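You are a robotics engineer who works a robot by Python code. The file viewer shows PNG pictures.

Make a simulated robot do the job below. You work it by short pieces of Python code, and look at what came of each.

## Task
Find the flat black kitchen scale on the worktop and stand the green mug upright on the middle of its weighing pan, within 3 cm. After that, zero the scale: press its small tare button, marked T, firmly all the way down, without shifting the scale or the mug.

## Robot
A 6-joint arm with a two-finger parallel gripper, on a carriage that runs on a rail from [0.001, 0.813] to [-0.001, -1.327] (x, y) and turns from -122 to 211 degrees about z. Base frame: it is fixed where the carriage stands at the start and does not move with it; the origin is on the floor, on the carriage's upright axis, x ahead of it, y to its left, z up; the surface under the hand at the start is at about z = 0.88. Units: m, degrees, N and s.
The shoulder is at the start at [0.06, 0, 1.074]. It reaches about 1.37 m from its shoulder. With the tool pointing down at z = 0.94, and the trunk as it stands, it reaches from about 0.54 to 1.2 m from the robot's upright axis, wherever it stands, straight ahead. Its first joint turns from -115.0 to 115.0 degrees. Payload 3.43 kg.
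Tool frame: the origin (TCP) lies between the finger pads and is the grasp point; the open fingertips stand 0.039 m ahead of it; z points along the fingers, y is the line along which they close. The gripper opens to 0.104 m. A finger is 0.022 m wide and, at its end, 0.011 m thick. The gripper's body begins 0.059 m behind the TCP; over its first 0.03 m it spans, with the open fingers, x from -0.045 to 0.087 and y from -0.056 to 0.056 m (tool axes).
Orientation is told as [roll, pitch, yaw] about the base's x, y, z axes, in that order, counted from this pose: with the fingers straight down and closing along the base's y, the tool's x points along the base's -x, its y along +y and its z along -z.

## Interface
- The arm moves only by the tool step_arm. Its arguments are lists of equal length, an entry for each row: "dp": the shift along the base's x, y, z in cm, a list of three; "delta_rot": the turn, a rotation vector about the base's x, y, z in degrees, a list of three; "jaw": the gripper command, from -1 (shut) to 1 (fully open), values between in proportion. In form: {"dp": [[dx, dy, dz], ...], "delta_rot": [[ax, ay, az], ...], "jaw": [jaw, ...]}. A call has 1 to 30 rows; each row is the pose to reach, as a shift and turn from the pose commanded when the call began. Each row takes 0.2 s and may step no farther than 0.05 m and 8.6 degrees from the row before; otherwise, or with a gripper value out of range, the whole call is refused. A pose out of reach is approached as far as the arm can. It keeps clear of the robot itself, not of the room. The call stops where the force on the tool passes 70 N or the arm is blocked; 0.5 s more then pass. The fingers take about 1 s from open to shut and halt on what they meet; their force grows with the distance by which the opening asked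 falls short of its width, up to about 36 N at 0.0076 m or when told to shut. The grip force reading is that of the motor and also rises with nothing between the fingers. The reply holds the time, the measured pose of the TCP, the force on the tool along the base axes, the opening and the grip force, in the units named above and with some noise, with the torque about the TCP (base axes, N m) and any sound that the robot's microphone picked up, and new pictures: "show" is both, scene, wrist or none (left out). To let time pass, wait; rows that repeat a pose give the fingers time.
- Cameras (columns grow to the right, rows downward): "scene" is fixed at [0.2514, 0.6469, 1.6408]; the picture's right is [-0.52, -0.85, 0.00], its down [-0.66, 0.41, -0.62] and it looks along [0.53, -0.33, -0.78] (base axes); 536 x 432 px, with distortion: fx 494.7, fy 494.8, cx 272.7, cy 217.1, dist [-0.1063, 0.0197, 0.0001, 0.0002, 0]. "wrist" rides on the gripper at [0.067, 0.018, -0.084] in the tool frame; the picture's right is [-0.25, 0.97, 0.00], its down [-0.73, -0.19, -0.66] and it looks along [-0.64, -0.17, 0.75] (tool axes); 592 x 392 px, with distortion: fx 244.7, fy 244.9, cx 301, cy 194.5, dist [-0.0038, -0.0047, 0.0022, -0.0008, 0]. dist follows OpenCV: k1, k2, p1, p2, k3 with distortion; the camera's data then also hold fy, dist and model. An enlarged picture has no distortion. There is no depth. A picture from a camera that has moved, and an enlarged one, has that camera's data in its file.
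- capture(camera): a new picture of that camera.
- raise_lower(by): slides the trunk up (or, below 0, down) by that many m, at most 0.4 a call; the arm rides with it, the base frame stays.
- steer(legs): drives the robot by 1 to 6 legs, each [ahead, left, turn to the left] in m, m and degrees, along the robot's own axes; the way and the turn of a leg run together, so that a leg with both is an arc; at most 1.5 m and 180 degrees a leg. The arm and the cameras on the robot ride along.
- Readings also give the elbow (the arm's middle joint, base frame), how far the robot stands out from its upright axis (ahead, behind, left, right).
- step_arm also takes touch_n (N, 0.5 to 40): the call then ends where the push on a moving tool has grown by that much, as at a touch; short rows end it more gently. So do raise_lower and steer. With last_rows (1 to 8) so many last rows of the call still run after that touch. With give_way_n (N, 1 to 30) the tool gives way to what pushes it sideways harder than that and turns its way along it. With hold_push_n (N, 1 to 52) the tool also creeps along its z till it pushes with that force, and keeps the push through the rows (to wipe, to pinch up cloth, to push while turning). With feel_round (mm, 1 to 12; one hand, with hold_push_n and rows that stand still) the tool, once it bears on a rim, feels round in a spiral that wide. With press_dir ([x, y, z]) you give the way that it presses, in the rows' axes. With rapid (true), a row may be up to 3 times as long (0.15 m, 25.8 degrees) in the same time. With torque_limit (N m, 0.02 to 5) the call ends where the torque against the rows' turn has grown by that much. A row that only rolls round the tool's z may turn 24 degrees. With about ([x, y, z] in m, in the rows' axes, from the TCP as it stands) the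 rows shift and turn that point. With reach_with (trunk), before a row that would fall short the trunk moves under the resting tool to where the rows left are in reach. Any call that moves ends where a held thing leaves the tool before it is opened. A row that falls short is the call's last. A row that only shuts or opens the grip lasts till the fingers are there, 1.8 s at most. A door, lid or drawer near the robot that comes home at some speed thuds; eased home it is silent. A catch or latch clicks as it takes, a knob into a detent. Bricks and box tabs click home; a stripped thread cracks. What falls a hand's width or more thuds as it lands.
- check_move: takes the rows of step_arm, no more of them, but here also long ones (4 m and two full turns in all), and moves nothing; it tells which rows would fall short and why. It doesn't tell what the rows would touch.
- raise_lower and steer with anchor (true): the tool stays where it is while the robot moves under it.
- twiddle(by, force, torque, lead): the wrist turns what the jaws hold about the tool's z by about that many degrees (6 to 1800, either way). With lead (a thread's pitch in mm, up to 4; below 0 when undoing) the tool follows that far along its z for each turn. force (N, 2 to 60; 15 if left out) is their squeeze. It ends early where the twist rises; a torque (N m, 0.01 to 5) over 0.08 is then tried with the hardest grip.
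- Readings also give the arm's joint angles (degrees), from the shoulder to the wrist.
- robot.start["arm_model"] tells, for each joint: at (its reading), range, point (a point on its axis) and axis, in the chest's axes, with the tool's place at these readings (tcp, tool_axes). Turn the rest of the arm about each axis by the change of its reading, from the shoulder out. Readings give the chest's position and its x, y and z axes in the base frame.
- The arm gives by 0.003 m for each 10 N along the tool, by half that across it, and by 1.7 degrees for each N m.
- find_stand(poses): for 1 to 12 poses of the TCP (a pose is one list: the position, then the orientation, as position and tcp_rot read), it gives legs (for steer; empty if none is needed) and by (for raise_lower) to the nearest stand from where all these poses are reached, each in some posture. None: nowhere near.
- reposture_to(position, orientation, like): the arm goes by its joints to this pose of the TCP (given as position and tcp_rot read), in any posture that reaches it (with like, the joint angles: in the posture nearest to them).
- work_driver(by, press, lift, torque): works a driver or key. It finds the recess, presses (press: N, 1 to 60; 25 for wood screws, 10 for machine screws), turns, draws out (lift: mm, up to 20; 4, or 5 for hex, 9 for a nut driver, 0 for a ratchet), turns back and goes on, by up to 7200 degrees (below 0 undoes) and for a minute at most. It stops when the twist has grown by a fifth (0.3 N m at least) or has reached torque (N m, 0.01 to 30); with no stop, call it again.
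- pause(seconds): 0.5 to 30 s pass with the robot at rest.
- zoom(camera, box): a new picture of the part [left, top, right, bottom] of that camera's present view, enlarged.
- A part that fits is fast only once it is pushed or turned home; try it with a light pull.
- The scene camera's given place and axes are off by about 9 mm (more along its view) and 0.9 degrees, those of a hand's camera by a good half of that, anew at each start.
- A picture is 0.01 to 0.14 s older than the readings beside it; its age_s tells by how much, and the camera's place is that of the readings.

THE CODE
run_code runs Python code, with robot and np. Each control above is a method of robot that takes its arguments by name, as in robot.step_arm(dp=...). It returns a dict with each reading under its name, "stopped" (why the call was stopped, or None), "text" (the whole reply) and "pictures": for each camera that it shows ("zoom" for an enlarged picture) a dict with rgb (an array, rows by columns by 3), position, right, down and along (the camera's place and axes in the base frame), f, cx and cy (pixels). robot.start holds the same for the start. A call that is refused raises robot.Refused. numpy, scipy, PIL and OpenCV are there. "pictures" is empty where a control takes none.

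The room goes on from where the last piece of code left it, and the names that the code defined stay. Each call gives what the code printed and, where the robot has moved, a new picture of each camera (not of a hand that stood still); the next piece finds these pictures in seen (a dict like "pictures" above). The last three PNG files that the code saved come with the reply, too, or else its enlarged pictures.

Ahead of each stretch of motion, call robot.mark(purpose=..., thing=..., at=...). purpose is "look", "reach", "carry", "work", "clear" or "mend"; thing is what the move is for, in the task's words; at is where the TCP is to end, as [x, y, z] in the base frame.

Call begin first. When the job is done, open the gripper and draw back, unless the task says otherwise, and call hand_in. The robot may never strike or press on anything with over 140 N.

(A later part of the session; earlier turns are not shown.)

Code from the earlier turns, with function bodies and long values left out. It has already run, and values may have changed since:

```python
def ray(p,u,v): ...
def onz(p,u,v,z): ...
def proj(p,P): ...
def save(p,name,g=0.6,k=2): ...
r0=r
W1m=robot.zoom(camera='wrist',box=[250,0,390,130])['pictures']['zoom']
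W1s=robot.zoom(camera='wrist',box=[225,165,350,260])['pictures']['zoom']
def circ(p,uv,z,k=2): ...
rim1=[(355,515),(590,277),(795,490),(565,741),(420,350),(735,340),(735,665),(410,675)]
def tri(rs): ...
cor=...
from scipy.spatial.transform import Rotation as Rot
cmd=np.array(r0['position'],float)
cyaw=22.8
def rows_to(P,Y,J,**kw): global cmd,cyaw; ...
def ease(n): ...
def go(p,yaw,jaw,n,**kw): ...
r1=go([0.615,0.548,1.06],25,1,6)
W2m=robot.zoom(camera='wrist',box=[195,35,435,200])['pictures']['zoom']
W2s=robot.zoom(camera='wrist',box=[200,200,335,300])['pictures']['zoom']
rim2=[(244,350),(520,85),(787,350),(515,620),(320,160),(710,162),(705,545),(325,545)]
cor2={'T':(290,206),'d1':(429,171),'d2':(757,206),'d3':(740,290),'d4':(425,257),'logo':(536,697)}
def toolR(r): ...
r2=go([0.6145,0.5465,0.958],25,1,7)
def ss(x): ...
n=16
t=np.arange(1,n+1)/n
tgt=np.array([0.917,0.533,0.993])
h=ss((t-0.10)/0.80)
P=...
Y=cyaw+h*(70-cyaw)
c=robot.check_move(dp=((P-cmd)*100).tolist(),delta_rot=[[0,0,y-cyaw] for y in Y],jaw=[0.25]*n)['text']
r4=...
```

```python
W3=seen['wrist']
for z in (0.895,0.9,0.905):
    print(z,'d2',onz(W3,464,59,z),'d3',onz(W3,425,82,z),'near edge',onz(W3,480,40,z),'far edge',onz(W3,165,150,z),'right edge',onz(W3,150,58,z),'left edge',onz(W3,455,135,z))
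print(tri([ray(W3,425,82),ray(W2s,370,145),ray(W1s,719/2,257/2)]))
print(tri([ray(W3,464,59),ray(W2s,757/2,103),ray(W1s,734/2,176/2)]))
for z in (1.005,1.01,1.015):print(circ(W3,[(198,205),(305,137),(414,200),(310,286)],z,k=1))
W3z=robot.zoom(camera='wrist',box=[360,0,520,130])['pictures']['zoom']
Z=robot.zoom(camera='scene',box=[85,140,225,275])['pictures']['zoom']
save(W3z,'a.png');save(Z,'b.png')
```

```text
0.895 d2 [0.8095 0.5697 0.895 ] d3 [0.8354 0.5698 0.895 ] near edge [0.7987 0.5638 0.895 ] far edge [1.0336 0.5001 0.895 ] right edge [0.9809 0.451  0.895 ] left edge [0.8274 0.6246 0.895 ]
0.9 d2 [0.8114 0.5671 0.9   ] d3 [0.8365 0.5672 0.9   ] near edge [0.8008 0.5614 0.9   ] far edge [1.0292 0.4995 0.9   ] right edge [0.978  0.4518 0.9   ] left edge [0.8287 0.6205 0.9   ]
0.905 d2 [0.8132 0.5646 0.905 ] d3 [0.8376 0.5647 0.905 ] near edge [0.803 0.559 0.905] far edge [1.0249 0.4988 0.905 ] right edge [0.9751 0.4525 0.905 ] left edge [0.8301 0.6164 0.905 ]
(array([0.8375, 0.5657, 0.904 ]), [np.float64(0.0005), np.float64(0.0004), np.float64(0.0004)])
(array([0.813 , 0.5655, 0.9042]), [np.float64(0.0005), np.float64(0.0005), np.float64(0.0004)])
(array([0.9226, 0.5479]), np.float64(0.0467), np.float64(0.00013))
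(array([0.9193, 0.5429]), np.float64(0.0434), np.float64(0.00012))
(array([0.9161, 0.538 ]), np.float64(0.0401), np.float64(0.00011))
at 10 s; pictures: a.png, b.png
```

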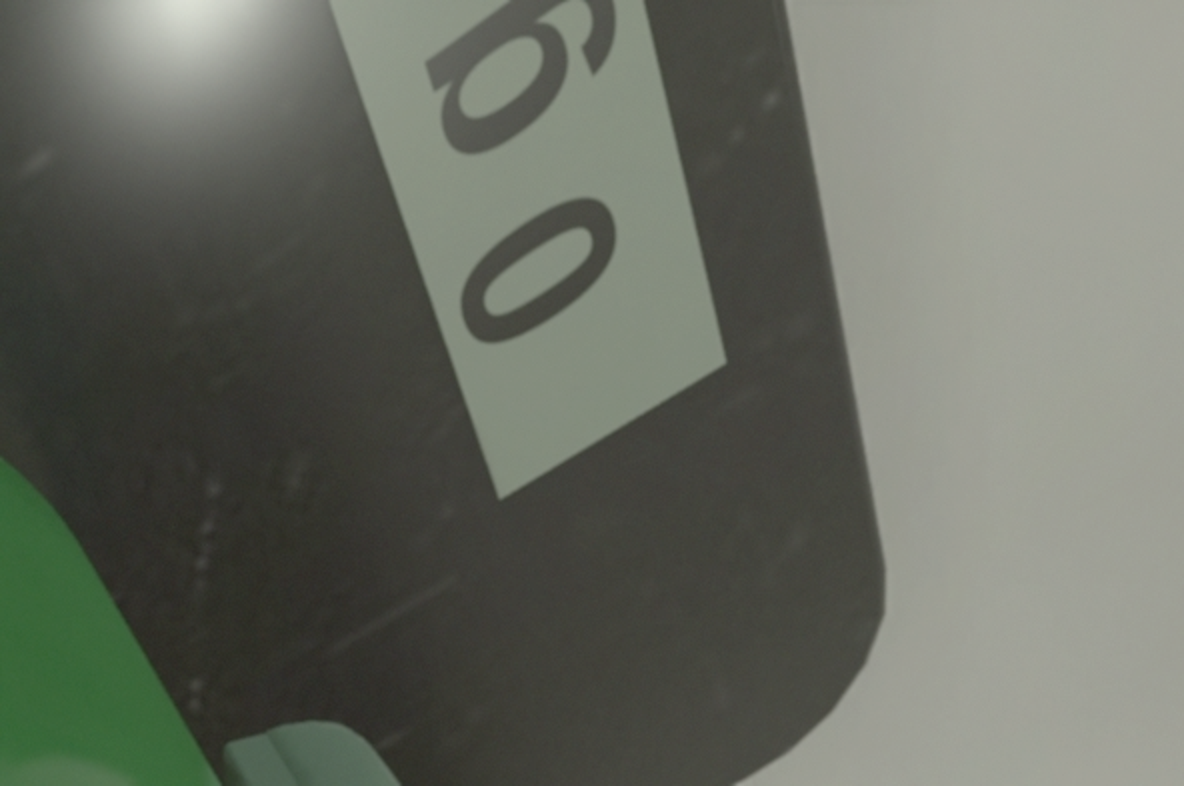

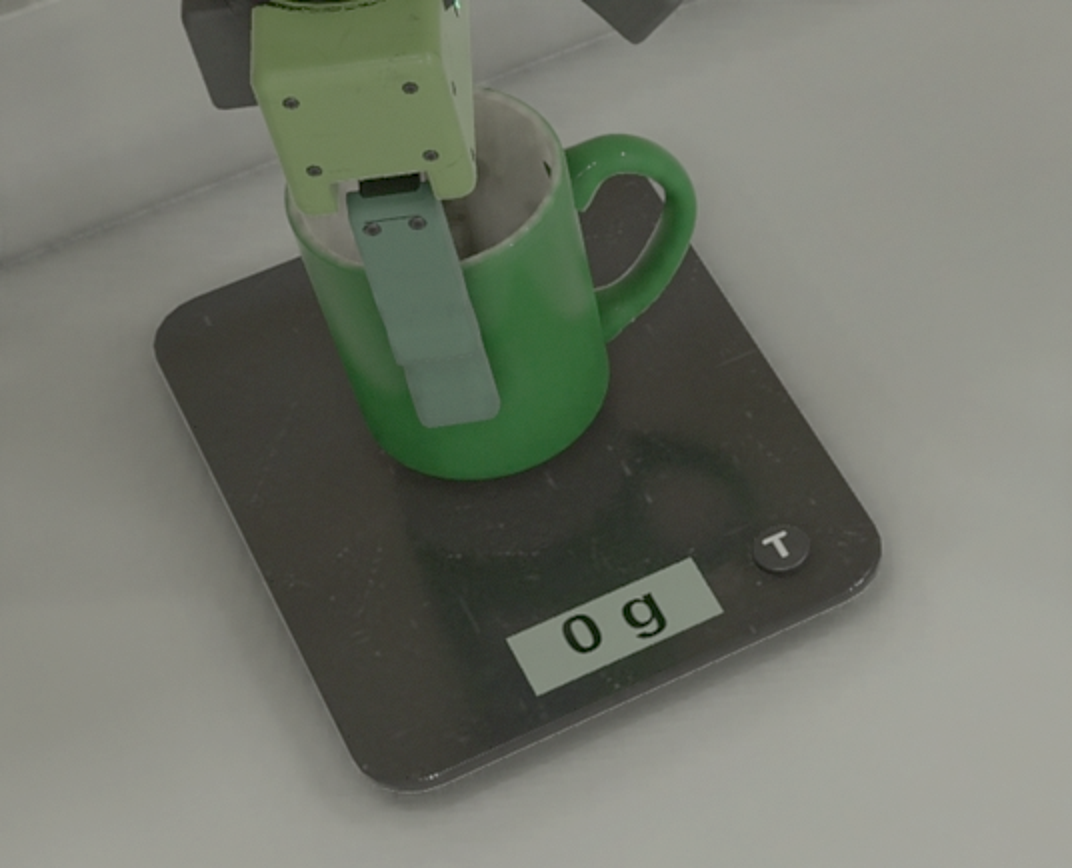

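```python
robot.mark(purpose='carry',thing='green mug',at=[0.921,0.533,0.978])
zs=np.arange(0.990,0.965,-0.002)
P=[[0.917+0.004*min(1,(i+1)/2),0.533,z] for i,z in enumerate(zs)]
r5=rows_to(P,[cyaw]*len(P),[0.25]*len(P),touch_n=2.5)
Z=robot.zoom(camera='scene',box=[85,140,225,275])['pictures']['zoom']
```

```text
t: 12.9
position: [0.9204, 0.5322, 0.9763]
tcp_rot: [-0.3, 0.1, 69.9]
wrist_force: [-0.4, 0.3, -2.9]
wrist_torque: [0.01, -0.03, 0.02]
finger_gap: 0.0801
finger_force: 36.0
joint angles: [4.4, 49.5, 0.0, 86.0, -0.3, 44.3, -51.5]
elbow: [0.5834, 0.4229, 1.4876]
joints allow a turn about the tool's z of: [220.0, -120.0]
trunk travel left (down, up): [-0.689, 0.301]
robot x, y, heading: [-0.0008, 0.2242, 23.0]
stands out: [1.03, 0.812, 0.807, 1.695]
chest position: [0.0002, 0.2246, 1.0723]
chest axes: [[0.9226, 0.3857, -0.0001], [-0.3857, 0.9226, 0.0], [0.0001, 0.0, 1.0]]
stopped in row 10: the force on the tool changed by as much as was asked; the commanded pose now lies on the row's line, as far along as the tool got
at 13 s; pictures: scene, wrist, 045_zoom.png
```

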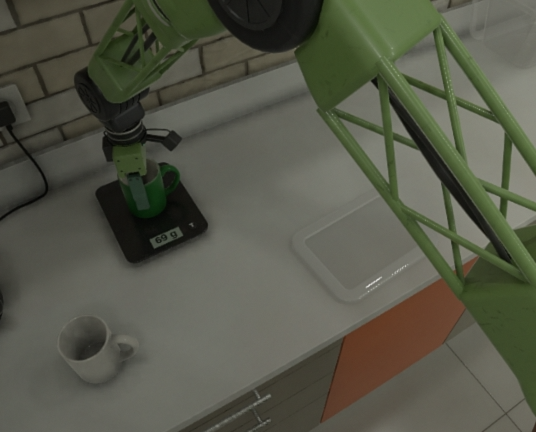

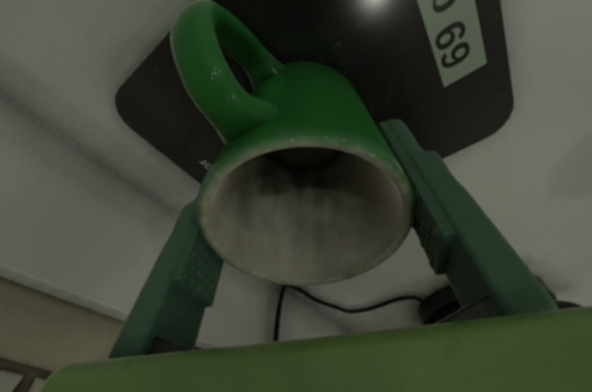

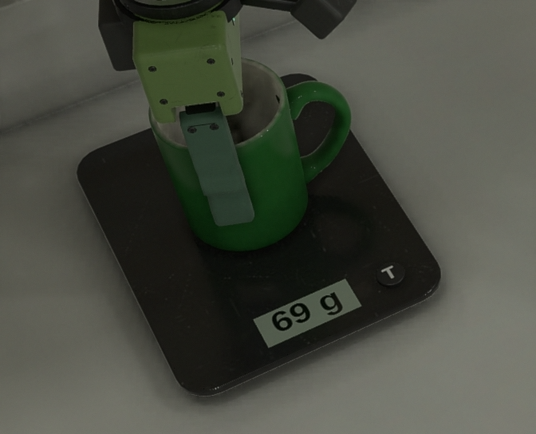

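```python
cmd=np.array([0.921,0.533,0.9765]);cyaw=70
robot.mark(purpose='clear',thing='green mug',at=[0.921,0.533,1.06])
r6=rows_to([cmd],[70],[1])
if r6['finger_gap']>0.1:
    r7=go([0.921,0.533,1.06],70,1,5)
    if not r7['stopped']:
        W4=robot.capture(camera='wrist')['pictures']['wrist']
        n=11;t=np.arange(1,n+1)/n
        tgt=np.array([0.827,0.478,0.99]);h=ss(t/0.7)
        P=np.c_[cmd[0]+h*(tgt[0]-cmd[0]),cmd[1]+h*(tgt[1]-cmd[1]),cmd[2]+(tgt[2]-cmd[2])*ss((t-0.45)/0.55)]
        Y=cyaw+h*(30-cyaw);J=1-2*np.clip((t-0.3)/0.4,0,1)
        robot.mark(purpose='reach',thing='tare button',at=tgt.tolist())
        r8=rows_to(P,Y,J)
```

```text
t: 14.4
position: [0.9223, 0.5332, 0.9779]
tcp_rot: [-0.3, 0.0, 69.9]
wrist_force: [0.8, 0.0, -0.6]
mean force: [-0.03, -0.02, -0.26]
wrist_torque: [0.01, -0.02, 0.03]
finger_gap: 0.1041
finger_force: 0.1
joint angles: [4.4, 49.6, 0.0, 85.9, -0.3, 44.4, -51.5]
elbow: [0.5821, 0.4224, 1.4847]
joints allow a turn about the tool's z of: [220.0, -120.0]
trunk travel left (down, up): [-0.689, 0.301]
robot x, y, heading: [-0.0008, 0.2242, 23.0]
stands out: [1.03, 0.812, 0.807, 1.695]
chest position: [0.0001, 0.2247, 1.0724]
chest axes: [[0.9226, 0.3857, -0.0001], [-0.3857, 0.9226, 0.0], [0.0001, 0.0001, 1.0]]
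t: 15.9
position: [0.921, 0.5331, 1.0604]
tcp_rot: [-0.3, 0.0, 69.9]
wrist_force: [-0.5, -0.4, 0.2]
wrist_torque: [-0.02, 0.01, 0.0]
finger_gap: 0.1041
finger_force: 0.0
joint angles: [4.3, 45.2, 0.0, 83.5, -0.2, 51.1, -51.5]
elbow: [0.5505, 0.412, 1.5272]
joints allow a turn about the tool's z of: [220.0, -120.0]
trunk travel left (down, up): [-0.689, 0.301]
robot x, y, heading: [-0.0008, 0.2242, 23.0]
stands out: [1.029, 0.812, 0.807, 1.695]
chest position: [0.0, 0.2246, 1.0724]
chest axes: [[0.9226, 0.3857, 0.0], [-0.3857, 0.9226, -0.0001], [-0.0001, 0.0, 1.0]]
t: 18.5
position: [0.8272, 0.4777, 0.991]
tcp_rot: [0.2, 0.1, 29.8]
wrist_force: [0.7, 0.0, -0.5]
wrist_torque: [0.03, -0.01, 0.0]
finger_gap: 0.0
finger_force: 34.8
joint angles: [6.1, 42.5, 0.0, 101.9, 0.3, 35.7, -13.6]
elbow: [0.5343, 0.3893, 1.5512]
joints allow a turn about the tool's z of: [180.0, -160.0]
trunk travel left (down, up): [-0.689, 0.301]
robot x, y, heading: [-0.0008, 0.2242, 23.0]
stands out: [0.925, 0.812, 0.807, 1.695]
chest position: [0.0, 0.2246, 1.0724]
chest axes: [[0.9226, 0.3857, 0.0001], [-0.3857, 0.9226, -0.0001], [-0.0001, 0.0, 1.0]]
at 19 s; pictures: scene, wrist
```

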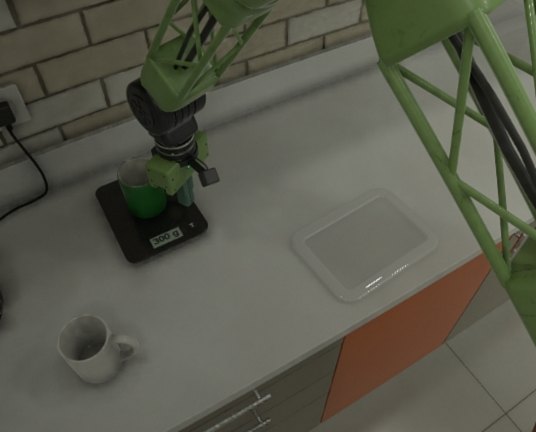

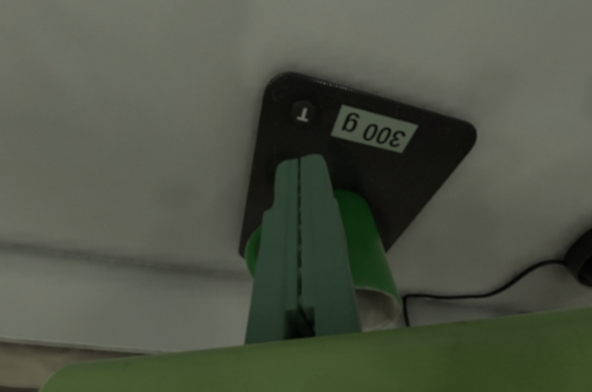

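```python
W5=robot.zoom(camera='wrist',box=[255,75,430,190])['pictures']['zoom']
Z5=robot.zoom(camera='scene',box=[85,140,225,275])['pictures']['zoom']
save(W5,'a.png',0.5);save(Z5,'b.png');save(W4,'c.png')
```

```text
at 19 s; pictures: a.png, b.png, c.png
```

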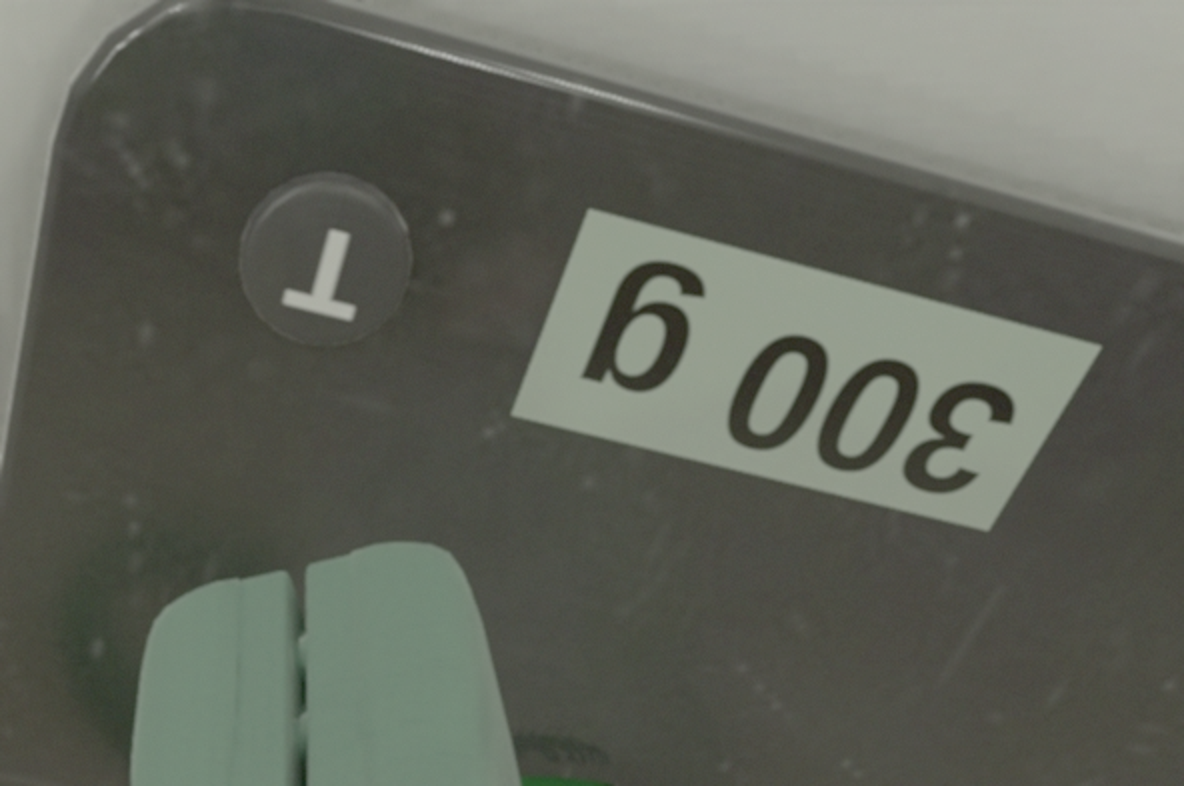

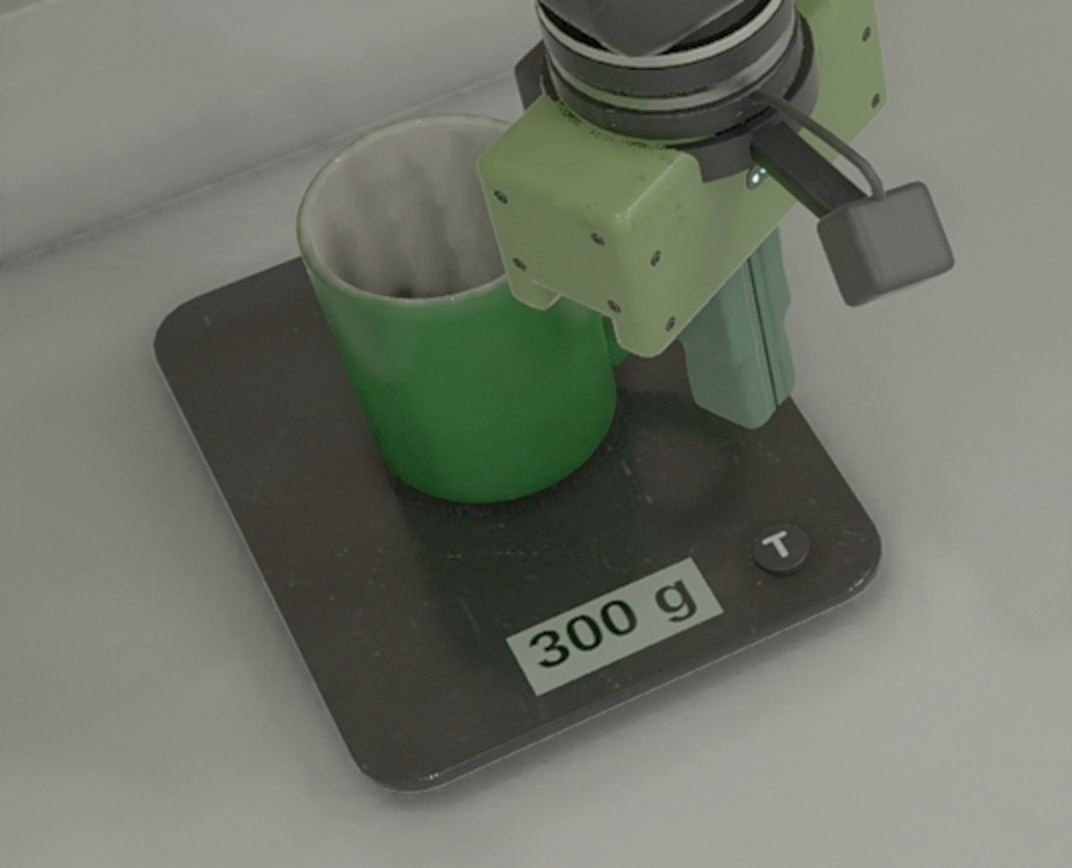

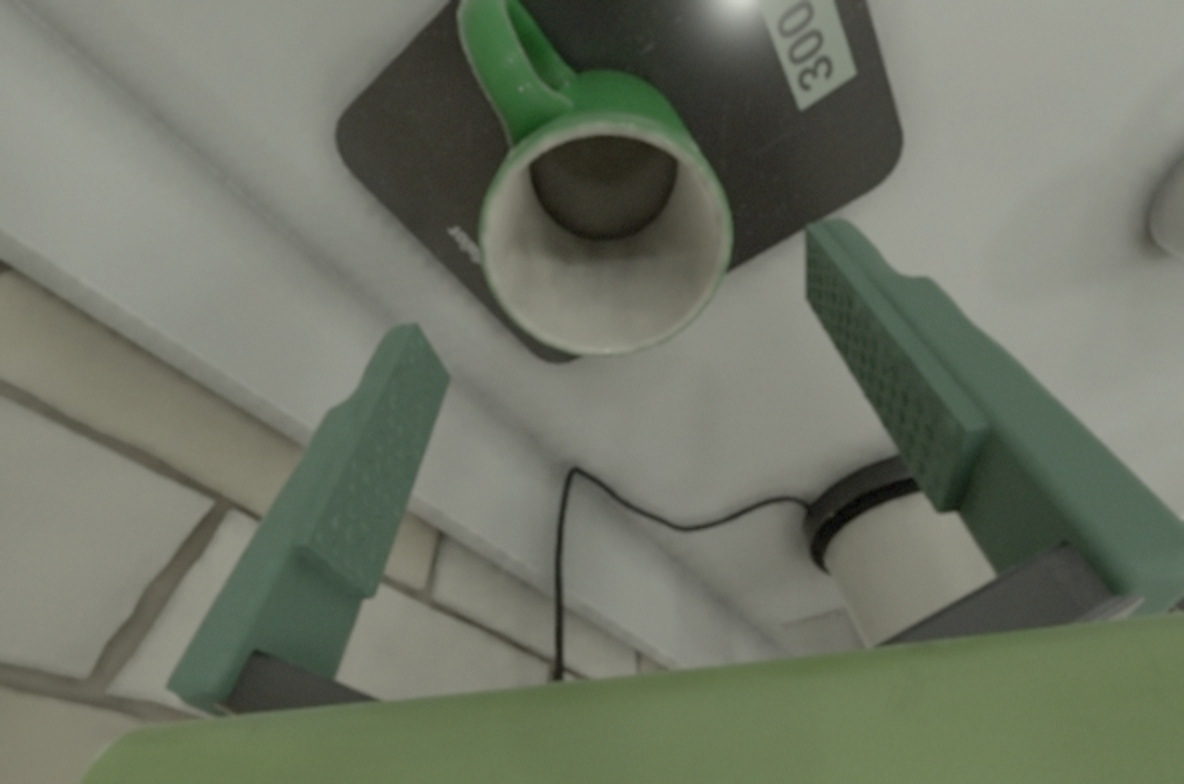

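```python
from scipy.optimize import least_squares
obs=[]
for n in ('T','d1','d2','d3','d4'):
    obs+= [(W1s,r0,n,np.array(cor[n][1])/2),(W2s,r1,n,np.array(cor2[n])/2)]
obs+=[(W3z,r4,'d2',np.array([726,363])/2),(W3z,r4,'d3',np.array([500,499])/2),(W4,r7,'d2',np.array([856,75])/2),(W4,r7,'d3',np.array([801,110])/2)]
for n,uv in dict(T=(325,264),d1=(589,208),d2=(1103,346),d3=(989,531),d4=(511,415)).items(): obs.append((W5,r8,n,np.array(uv)/2))
names=['T','d1','d2','d3','d4']
def fix(p,r,x):
    R=toolR(r);D=Rot.from_rotvec(R@x[3:6]).as_matrix();q=dict(p)
    q['position']=p['position']+R@x[:3]
    for k in ('right','down','along'):q[k]=D@p[k]
    return q
def res(x):
    o=list(x[:3]/0.004)+list(x[3:6]/0.007)
    for p,r,n,uv in obs:
        P=x[6+3*names.index(n):][:3];c,d=ray(fix(p,r,x),*uv)
        o+=list(np.cross(P-c,d)/0.0007)
    q=fix(W2m,r1,x)
    for uv,L in zip([(1005,376),(1004,543),(88,603),(168,736)],[(-.0105,.0525),(.0105,.0525),(-.0105,-.0525),(.0105,-.0525)]):
        P=r1['position']+toolR(r1)@np.array([*L,-0.0385]);c,d=ray(q,uv[0]/2,uv[1]/2);o+=list(np.cross(P-c,d)/0.001)
    return np.array(o)
x0=np.r_[np.zeros(6),np.tile([0.83,0.52,0.9],5)]
sol=least_squares(res,x0,x_scale=0.01);x=sol.x
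print(x[:3],np.degrees(x[3:6]),np.sqrt((sol.fun**2).mean()));print(x[6:].reshape(-1,3))
q=fix(W5,r8,x)
for dz in (0.039,0.043,0.047): print(toolR(r8).T@(onz(q,298/2,568/2,r8['position'][2]-dz)-r8['position']))
print(circ(q,[(240,262),(411,262),(325,347),(328,182)],x[8]))
q4=fix(W4,r7,x)
for z in (0.99,0.995,1.0): print(z,circ(q4,[(479,235),(733,235),(606,113),(606,355)],z))
q1=fix(W1s,r0,x);C=np.array([onz(q1,u/2,v/2,x[11]) for u,v in [(214,82),(978,155),(818,734),(234,692)]]);print(C.mean(0))
```

```text
[-0.003  -0.0037 -0.006 ] [ 0.3996 -0.1036 -0.0824] 0.41355081457920345
[[0.8259 0.4778 0.8981]
 [0.8134 0.5027 0.8968]
 [0.8136 0.5632 0.896 ]
 [0.8378 0.5631 0.8963]
 [0.8375 0.5028 0.8969]]
[ 0.0011 -0.0029 -0.039 ]
[ 0.0036 -0.0036 -0.043 ]
[ 0.0061 -0.0042 -0.047 ]
(array([0.8262, 0.4781]), np.float64(0.009), np.float64(4e-05))
0.99 (array([0.922 , 0.5321]), np.float64(0.0405), np.float64(0.00015))
0.995 (array([0.9207, 0.5301]), np.float64(0.0391), np.float64(0.00014))
1.0 (array([0.9194, 0.5281]), np.float64(0.0377), np.float64(0.00014))
[0.9097 0.5334 0.8968]
at 19 s; pictures: none, as the robot has not moved
```

```python
robot.mark(purpose='work',thing='tare button',at=[0.826,0.478,0.915])
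r9=go([0.826,0.478,0.938],30,-1,4)
if not r9['stopped']:
    zs=[0.933,0.928,0.924]+list(np.arange(0.922,0.9065,-0.001))
    r10=rows_to([[0.826,0.478,z] for z in zs],[30]*len(zs),[-1]*len(zs),touch_n=10)
W6=robot.zoom(camera='wrist',box=[230,90,500,260])['pictures']['zoom']
Z6=robot.zoom(camera='scene',box=[125,180,225,265])['pictures']['zoom']
save(W6,'a.png',0.5);save(Z6,'b.png')
```

```text
t: 19.8
position: [0.8251, 0.4767, 0.9387]
tcp_rot: [0.3, 0.0, 29.9]
wrist_force: [0.1, 0.0, 0.3]
wrist_torque: [-0.01, -0.01, -0.04]
finger_gap: 0.0
finger_force: 35.2
joint angles: [6.1, 45.7, 0.0, 103.1, 0.3, 31.3, -13.7]
elbow: [0.5603, 0.3982, 1.5235]
joints allow a turn about the tool's z of: [180.0, -160.0]
trunk travel left (down, up): [-0.689, 0.301]
robot x, y, heading: [-0.0008, 0.2242, 23.0]
stands out: [0.923, 0.812, 0.807, 1.695]
chest position: [-0.0002, 0.2245, 1.0724]
chest axes: [[0.9226, 0.3857, 0.0003], [-0.3857, 0.9226, 0.0], [-0.0003, -0.0001, 1.0]]
t: 22.8
position: [0.8258, 0.476, 0.9185]
tcp_rot: [0.3, 0.0, 29.9]
wrist_force: [-0.2, -0.6, 1.7]
wrist_torque: [0.02, 0.04, 0.05]
finger_gap: 0.0
finger_force: 30.8
joint angles: [6.1, 47.0, 0.0, 103.3, 0.3, 29.8, -13.7]
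elbow: [0.5682, 0.4011, 1.5109]
joints allow a turn about the tool's z of: [180.0, -160.0]
trunk travel left (down, up): [-0.689, 0.301]
robot x, y, heading: [-0.0008, 0.2242, 23.0]
stands out: [0.923, 0.812, 0.807, 1.695]
chest position: [0.0, 0.2245, 1.0723]
chest axes: [[0.9226, 0.3857, 0.0001], [-0.3857, 0.9226, 0.0], [-0.0001, 0.0, 1.0]]
heard: click
stopped in row 13: the force on the tool changed by as much as was asked; the commanded pose now lies on the row's line, as far along as the tool got
at 23 s; pictures: scene, wrist, a.png, b.png
```

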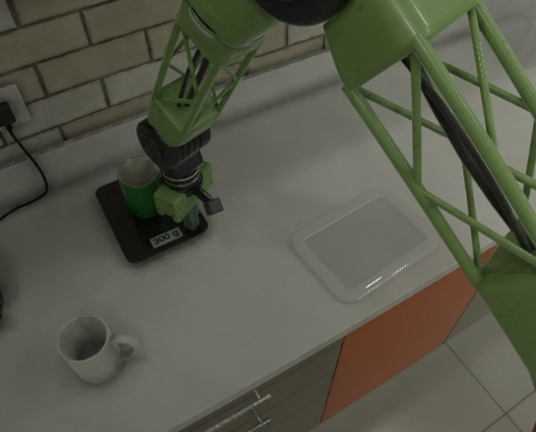

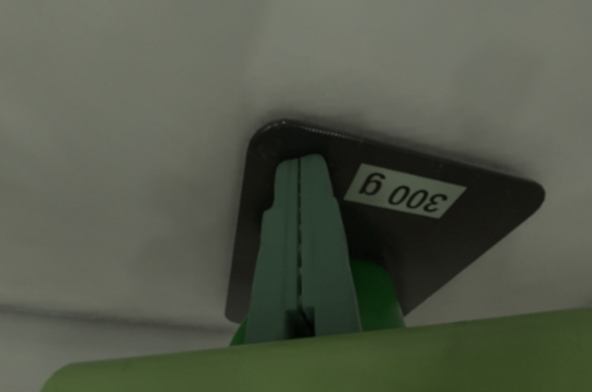

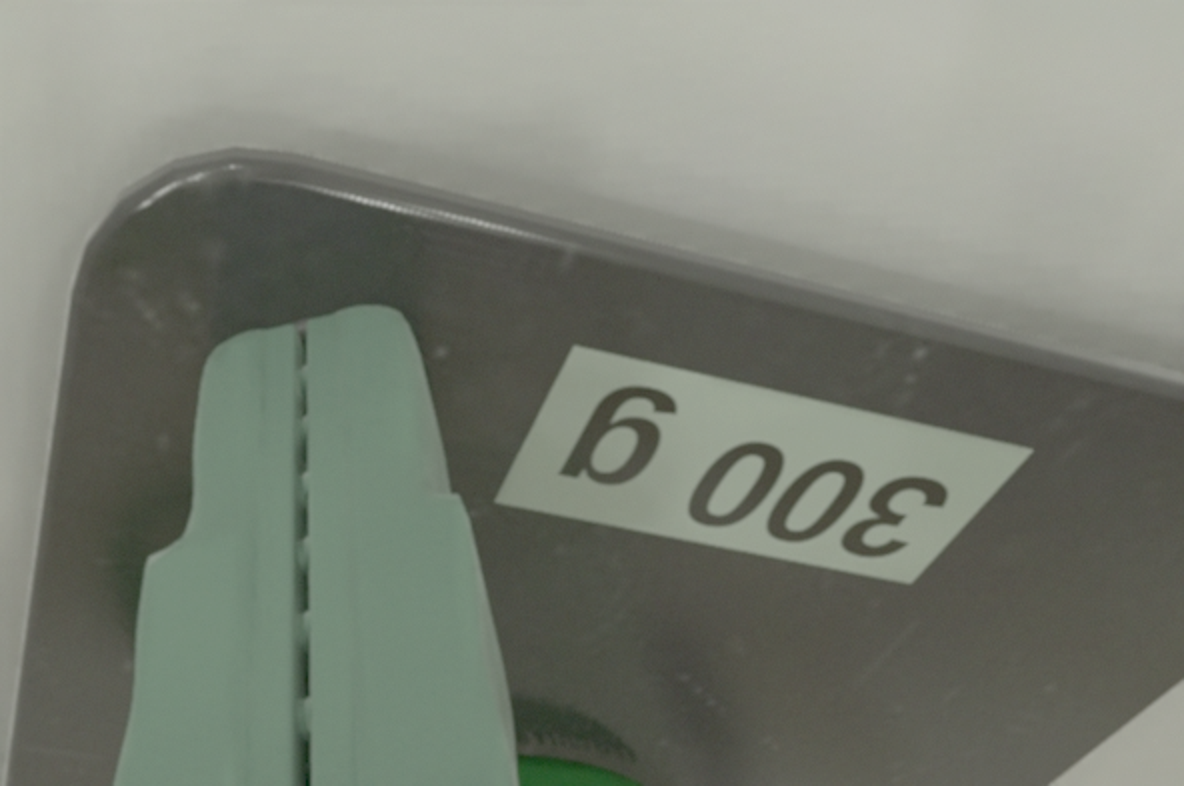

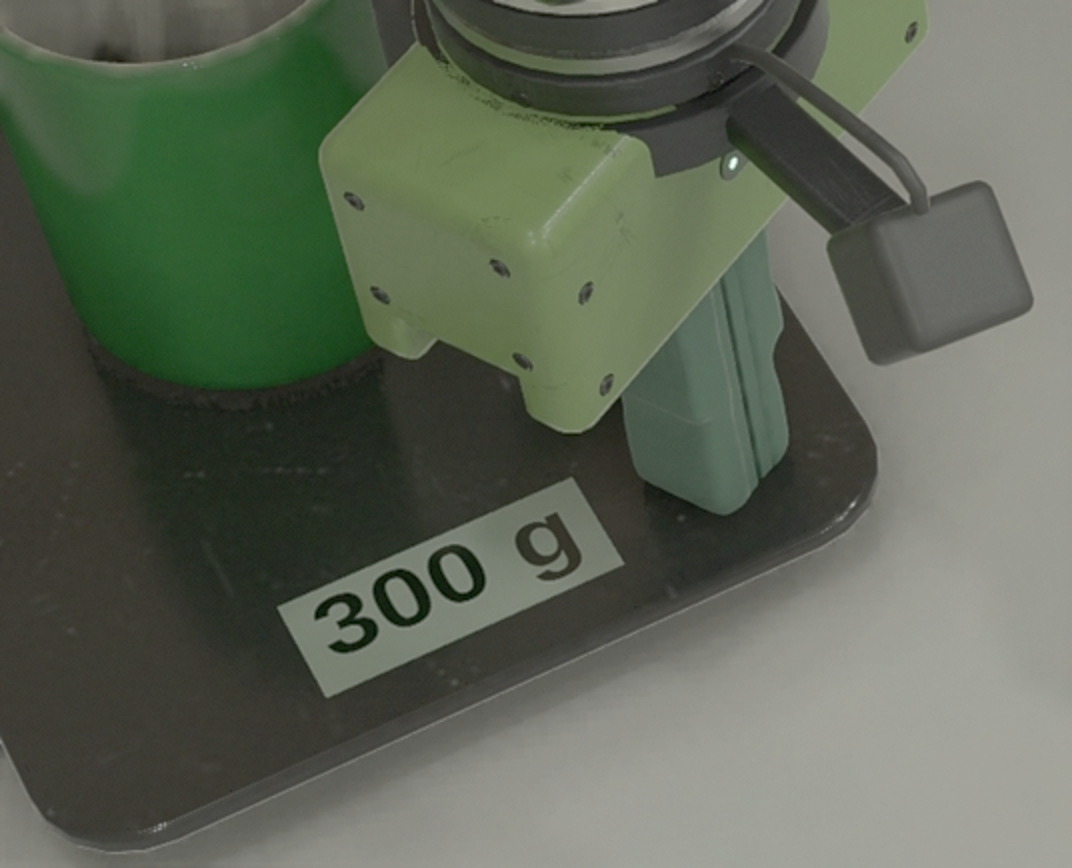

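```python
robot.mark(purpose='clear',thing='tare button',at=[0.826,0.476,0.97])
r11=go([cmd[0],cmd[1],0.97],cyaw,-1,4)
Z7=robot.zoom(camera='scene',box=[85,140,225,275])['pictures']['zoom']
```

```text
t: 23.9
position: [0.8255, 0.4773, 0.9703]
tcp_rot: [0.3, 0.0, 29.9]
wrist_force: [0.3, -1.1, -0.5]
wrist_torque: [0.02, 0.01, -0.03]
finger_gap: 0.0
finger_force: 34.9
joint angles: [6.1, 43.7, 0.0, 102.6, 0.3, 33.8, -13.6]
elbow: [0.546, 0.3951, 1.5416]
joints allow a turn about the tool's z of: [180.0, -160.0]
trunk travel left (down, up): [-0.689, 0.301]
robot x, y, heading: [-0.0008, 0.2242, 23.0]
stands out: [0.923, 0.812, 0.807, 1.695]
chest position: [0.0001, 0.2246, 1.0723]
chest axes: [[0.9226, 0.3857, 0.0], [-0.3857, 0.9226, 0.0], [0.0, 0.0, 1.0]]
at 24 s; pictures: scene, wrist, 060_zoom.png
```

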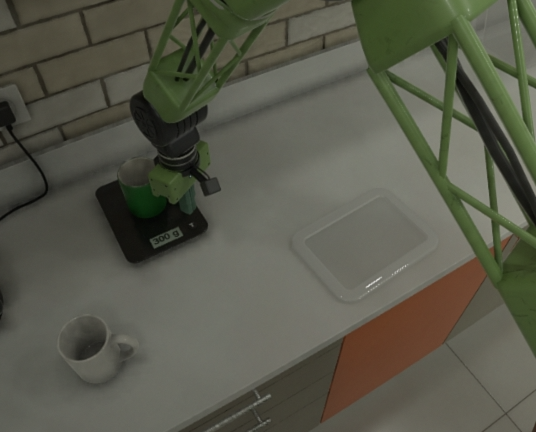

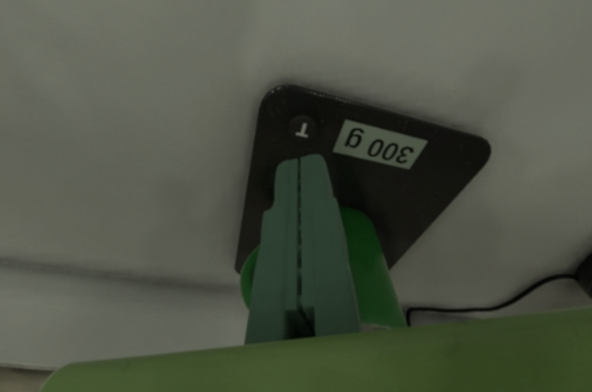

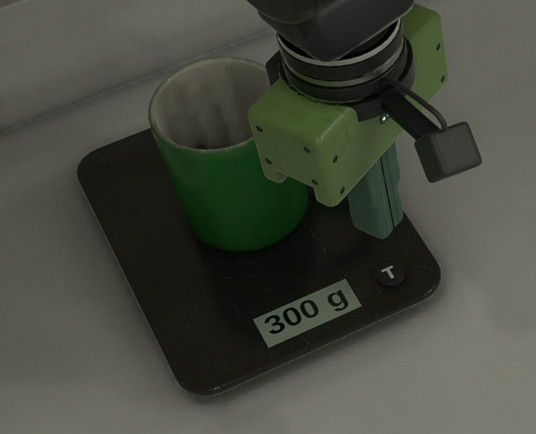

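```python
r12=robot.pause(seconds=1.5);print(r12['text'])
Z7=robot.zoom(camera='scene',box=[85,140,225,275])['pictures']['zoom']
```

```text
t: 25.4
position: [0.8255, 0.4773, 0.9701]
tcp_rot: [0.3, 0.0, 29.9]
wrist_force: [0.5, -0.5, 0.7]
mean force: [-0.06, -0.08, 0.01]
wrist_torque: [0.04, 0.03, 0.02]
finger_gap: 0.0
finger_force: 34.4
joint angles: [6.1, 43.7, 0.0, 102.6, 0.3, 33.9, -13.6]
elbow: [0.546, 0.3951, 1.5416]
trunk travel left (down, up): [-0.689, 0.301]
robot x, y, heading: [-0.0008, 0.2242, 23.0]
stands out: [0.923, 0.812, 0.807, 1.695]
chest position: [0.0001, 0.2246, 1.0724]
chest axes: [[0.9226, 0.3857, 0.0], [-0.3857, 0.9226, 0.0], [0.0, 0.0, 1.0]]
at 25 s; pictures: scene, wrist, 063_zoom.png
```

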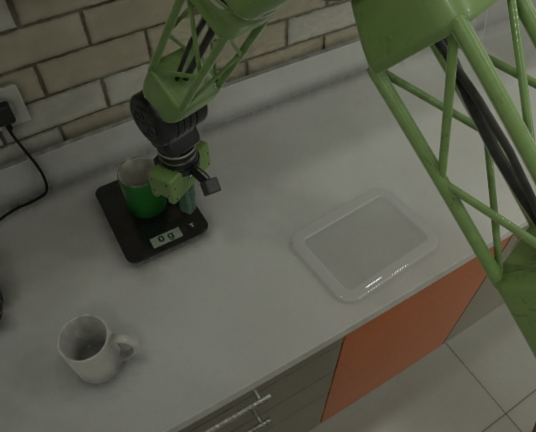

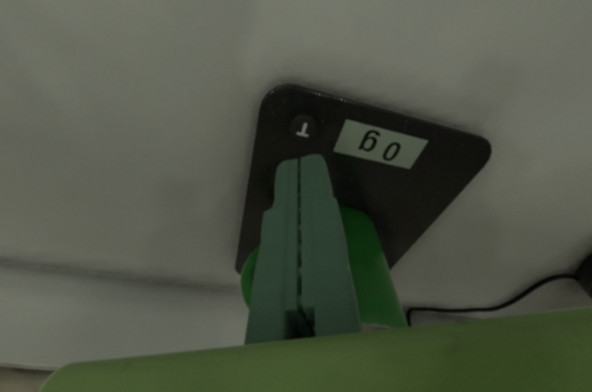

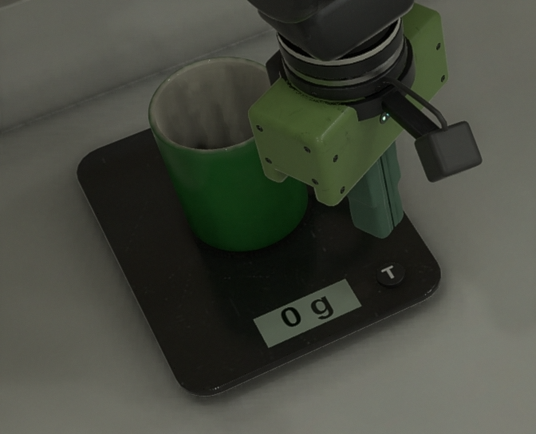

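```python
n=7;s=ease(n);tgt=np.array([0.74,0.43,1.10])
P=cmd+np.outer(s,tgt-cmd);J=np.clip(-1+2*np.arange(n)/4,-1,1)
c=robot.check_move(dp=((P-cmd)*100).tolist(),delta_rot=[[0,0,0]]*n,jaw=J.tolist())['text'];print(c)
if 'every row' in c:
    robot.mark(purpose='clear',thing='kitchen scale',at=tgt.tolist())
    r13=rows_to(P,[cyaw]*n,J)
Z8=robot.zoom(camera='scene',box=[85,150,225,275])['pictures']['zoom']
print('first picture: T (400,260), display centre (310,303)')
print('mug offset from plate centre',np.hypot(0.9215-0.9097,0.532-0.5334))
```

```text
every row is in reach
t: 27.1
position: [0.7401, 0.4326, 1.0994]
tcp_rot: [-0.2, 0.1, 30.0]
wrist_force: [1.0, 0.5, 1.2]
wrist_torque: [0.02, 0.01, 0.01]
finger_gap: 0.104
finger_force: 0.0
joint angles: [7.6, 30.3, 0.0, 111.4, -0.3, 38.4, -14.6]
elbow: [0.4301, 0.347, 1.6444]
joints allow a turn about the tool's z of: [180.0, -150.0]
trunk travel left (down, up): [-0.689, 0.301]
robot x, y, heading: [-0.0008, 0.2242, 23.0]
stands out: [0.828, 0.812, 0.807, 1.695]
chest position: [0.0, 0.2245, 1.0723]
chest axes: [[0.9226, 0.3857, 0.0001], [-0.3857, 0.9226, 0.0], [-0.0001, -0.0001, 1.0]]
first picture: T (400,260), display centre (310,303)
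mug offset from plate centre 0.011882760622010385
at 27 s; pictures: scene, wrist, 067_zoom.png
```

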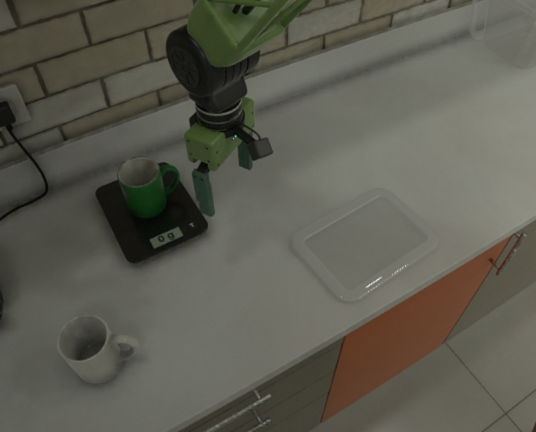

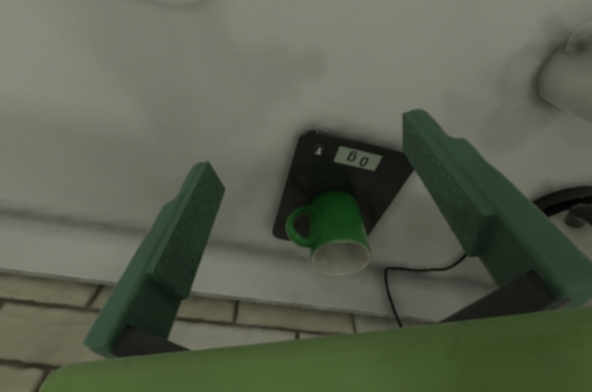

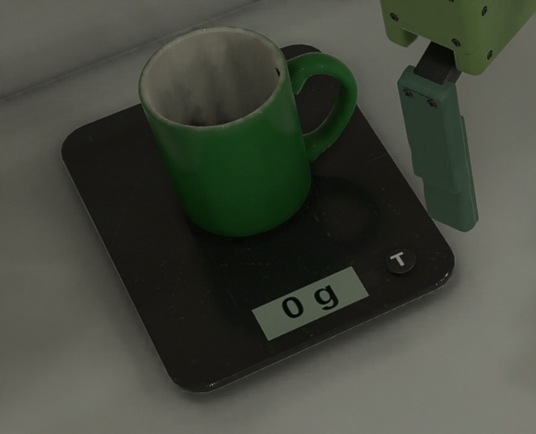

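Request:
hand_in()

```text
Handed in.
```

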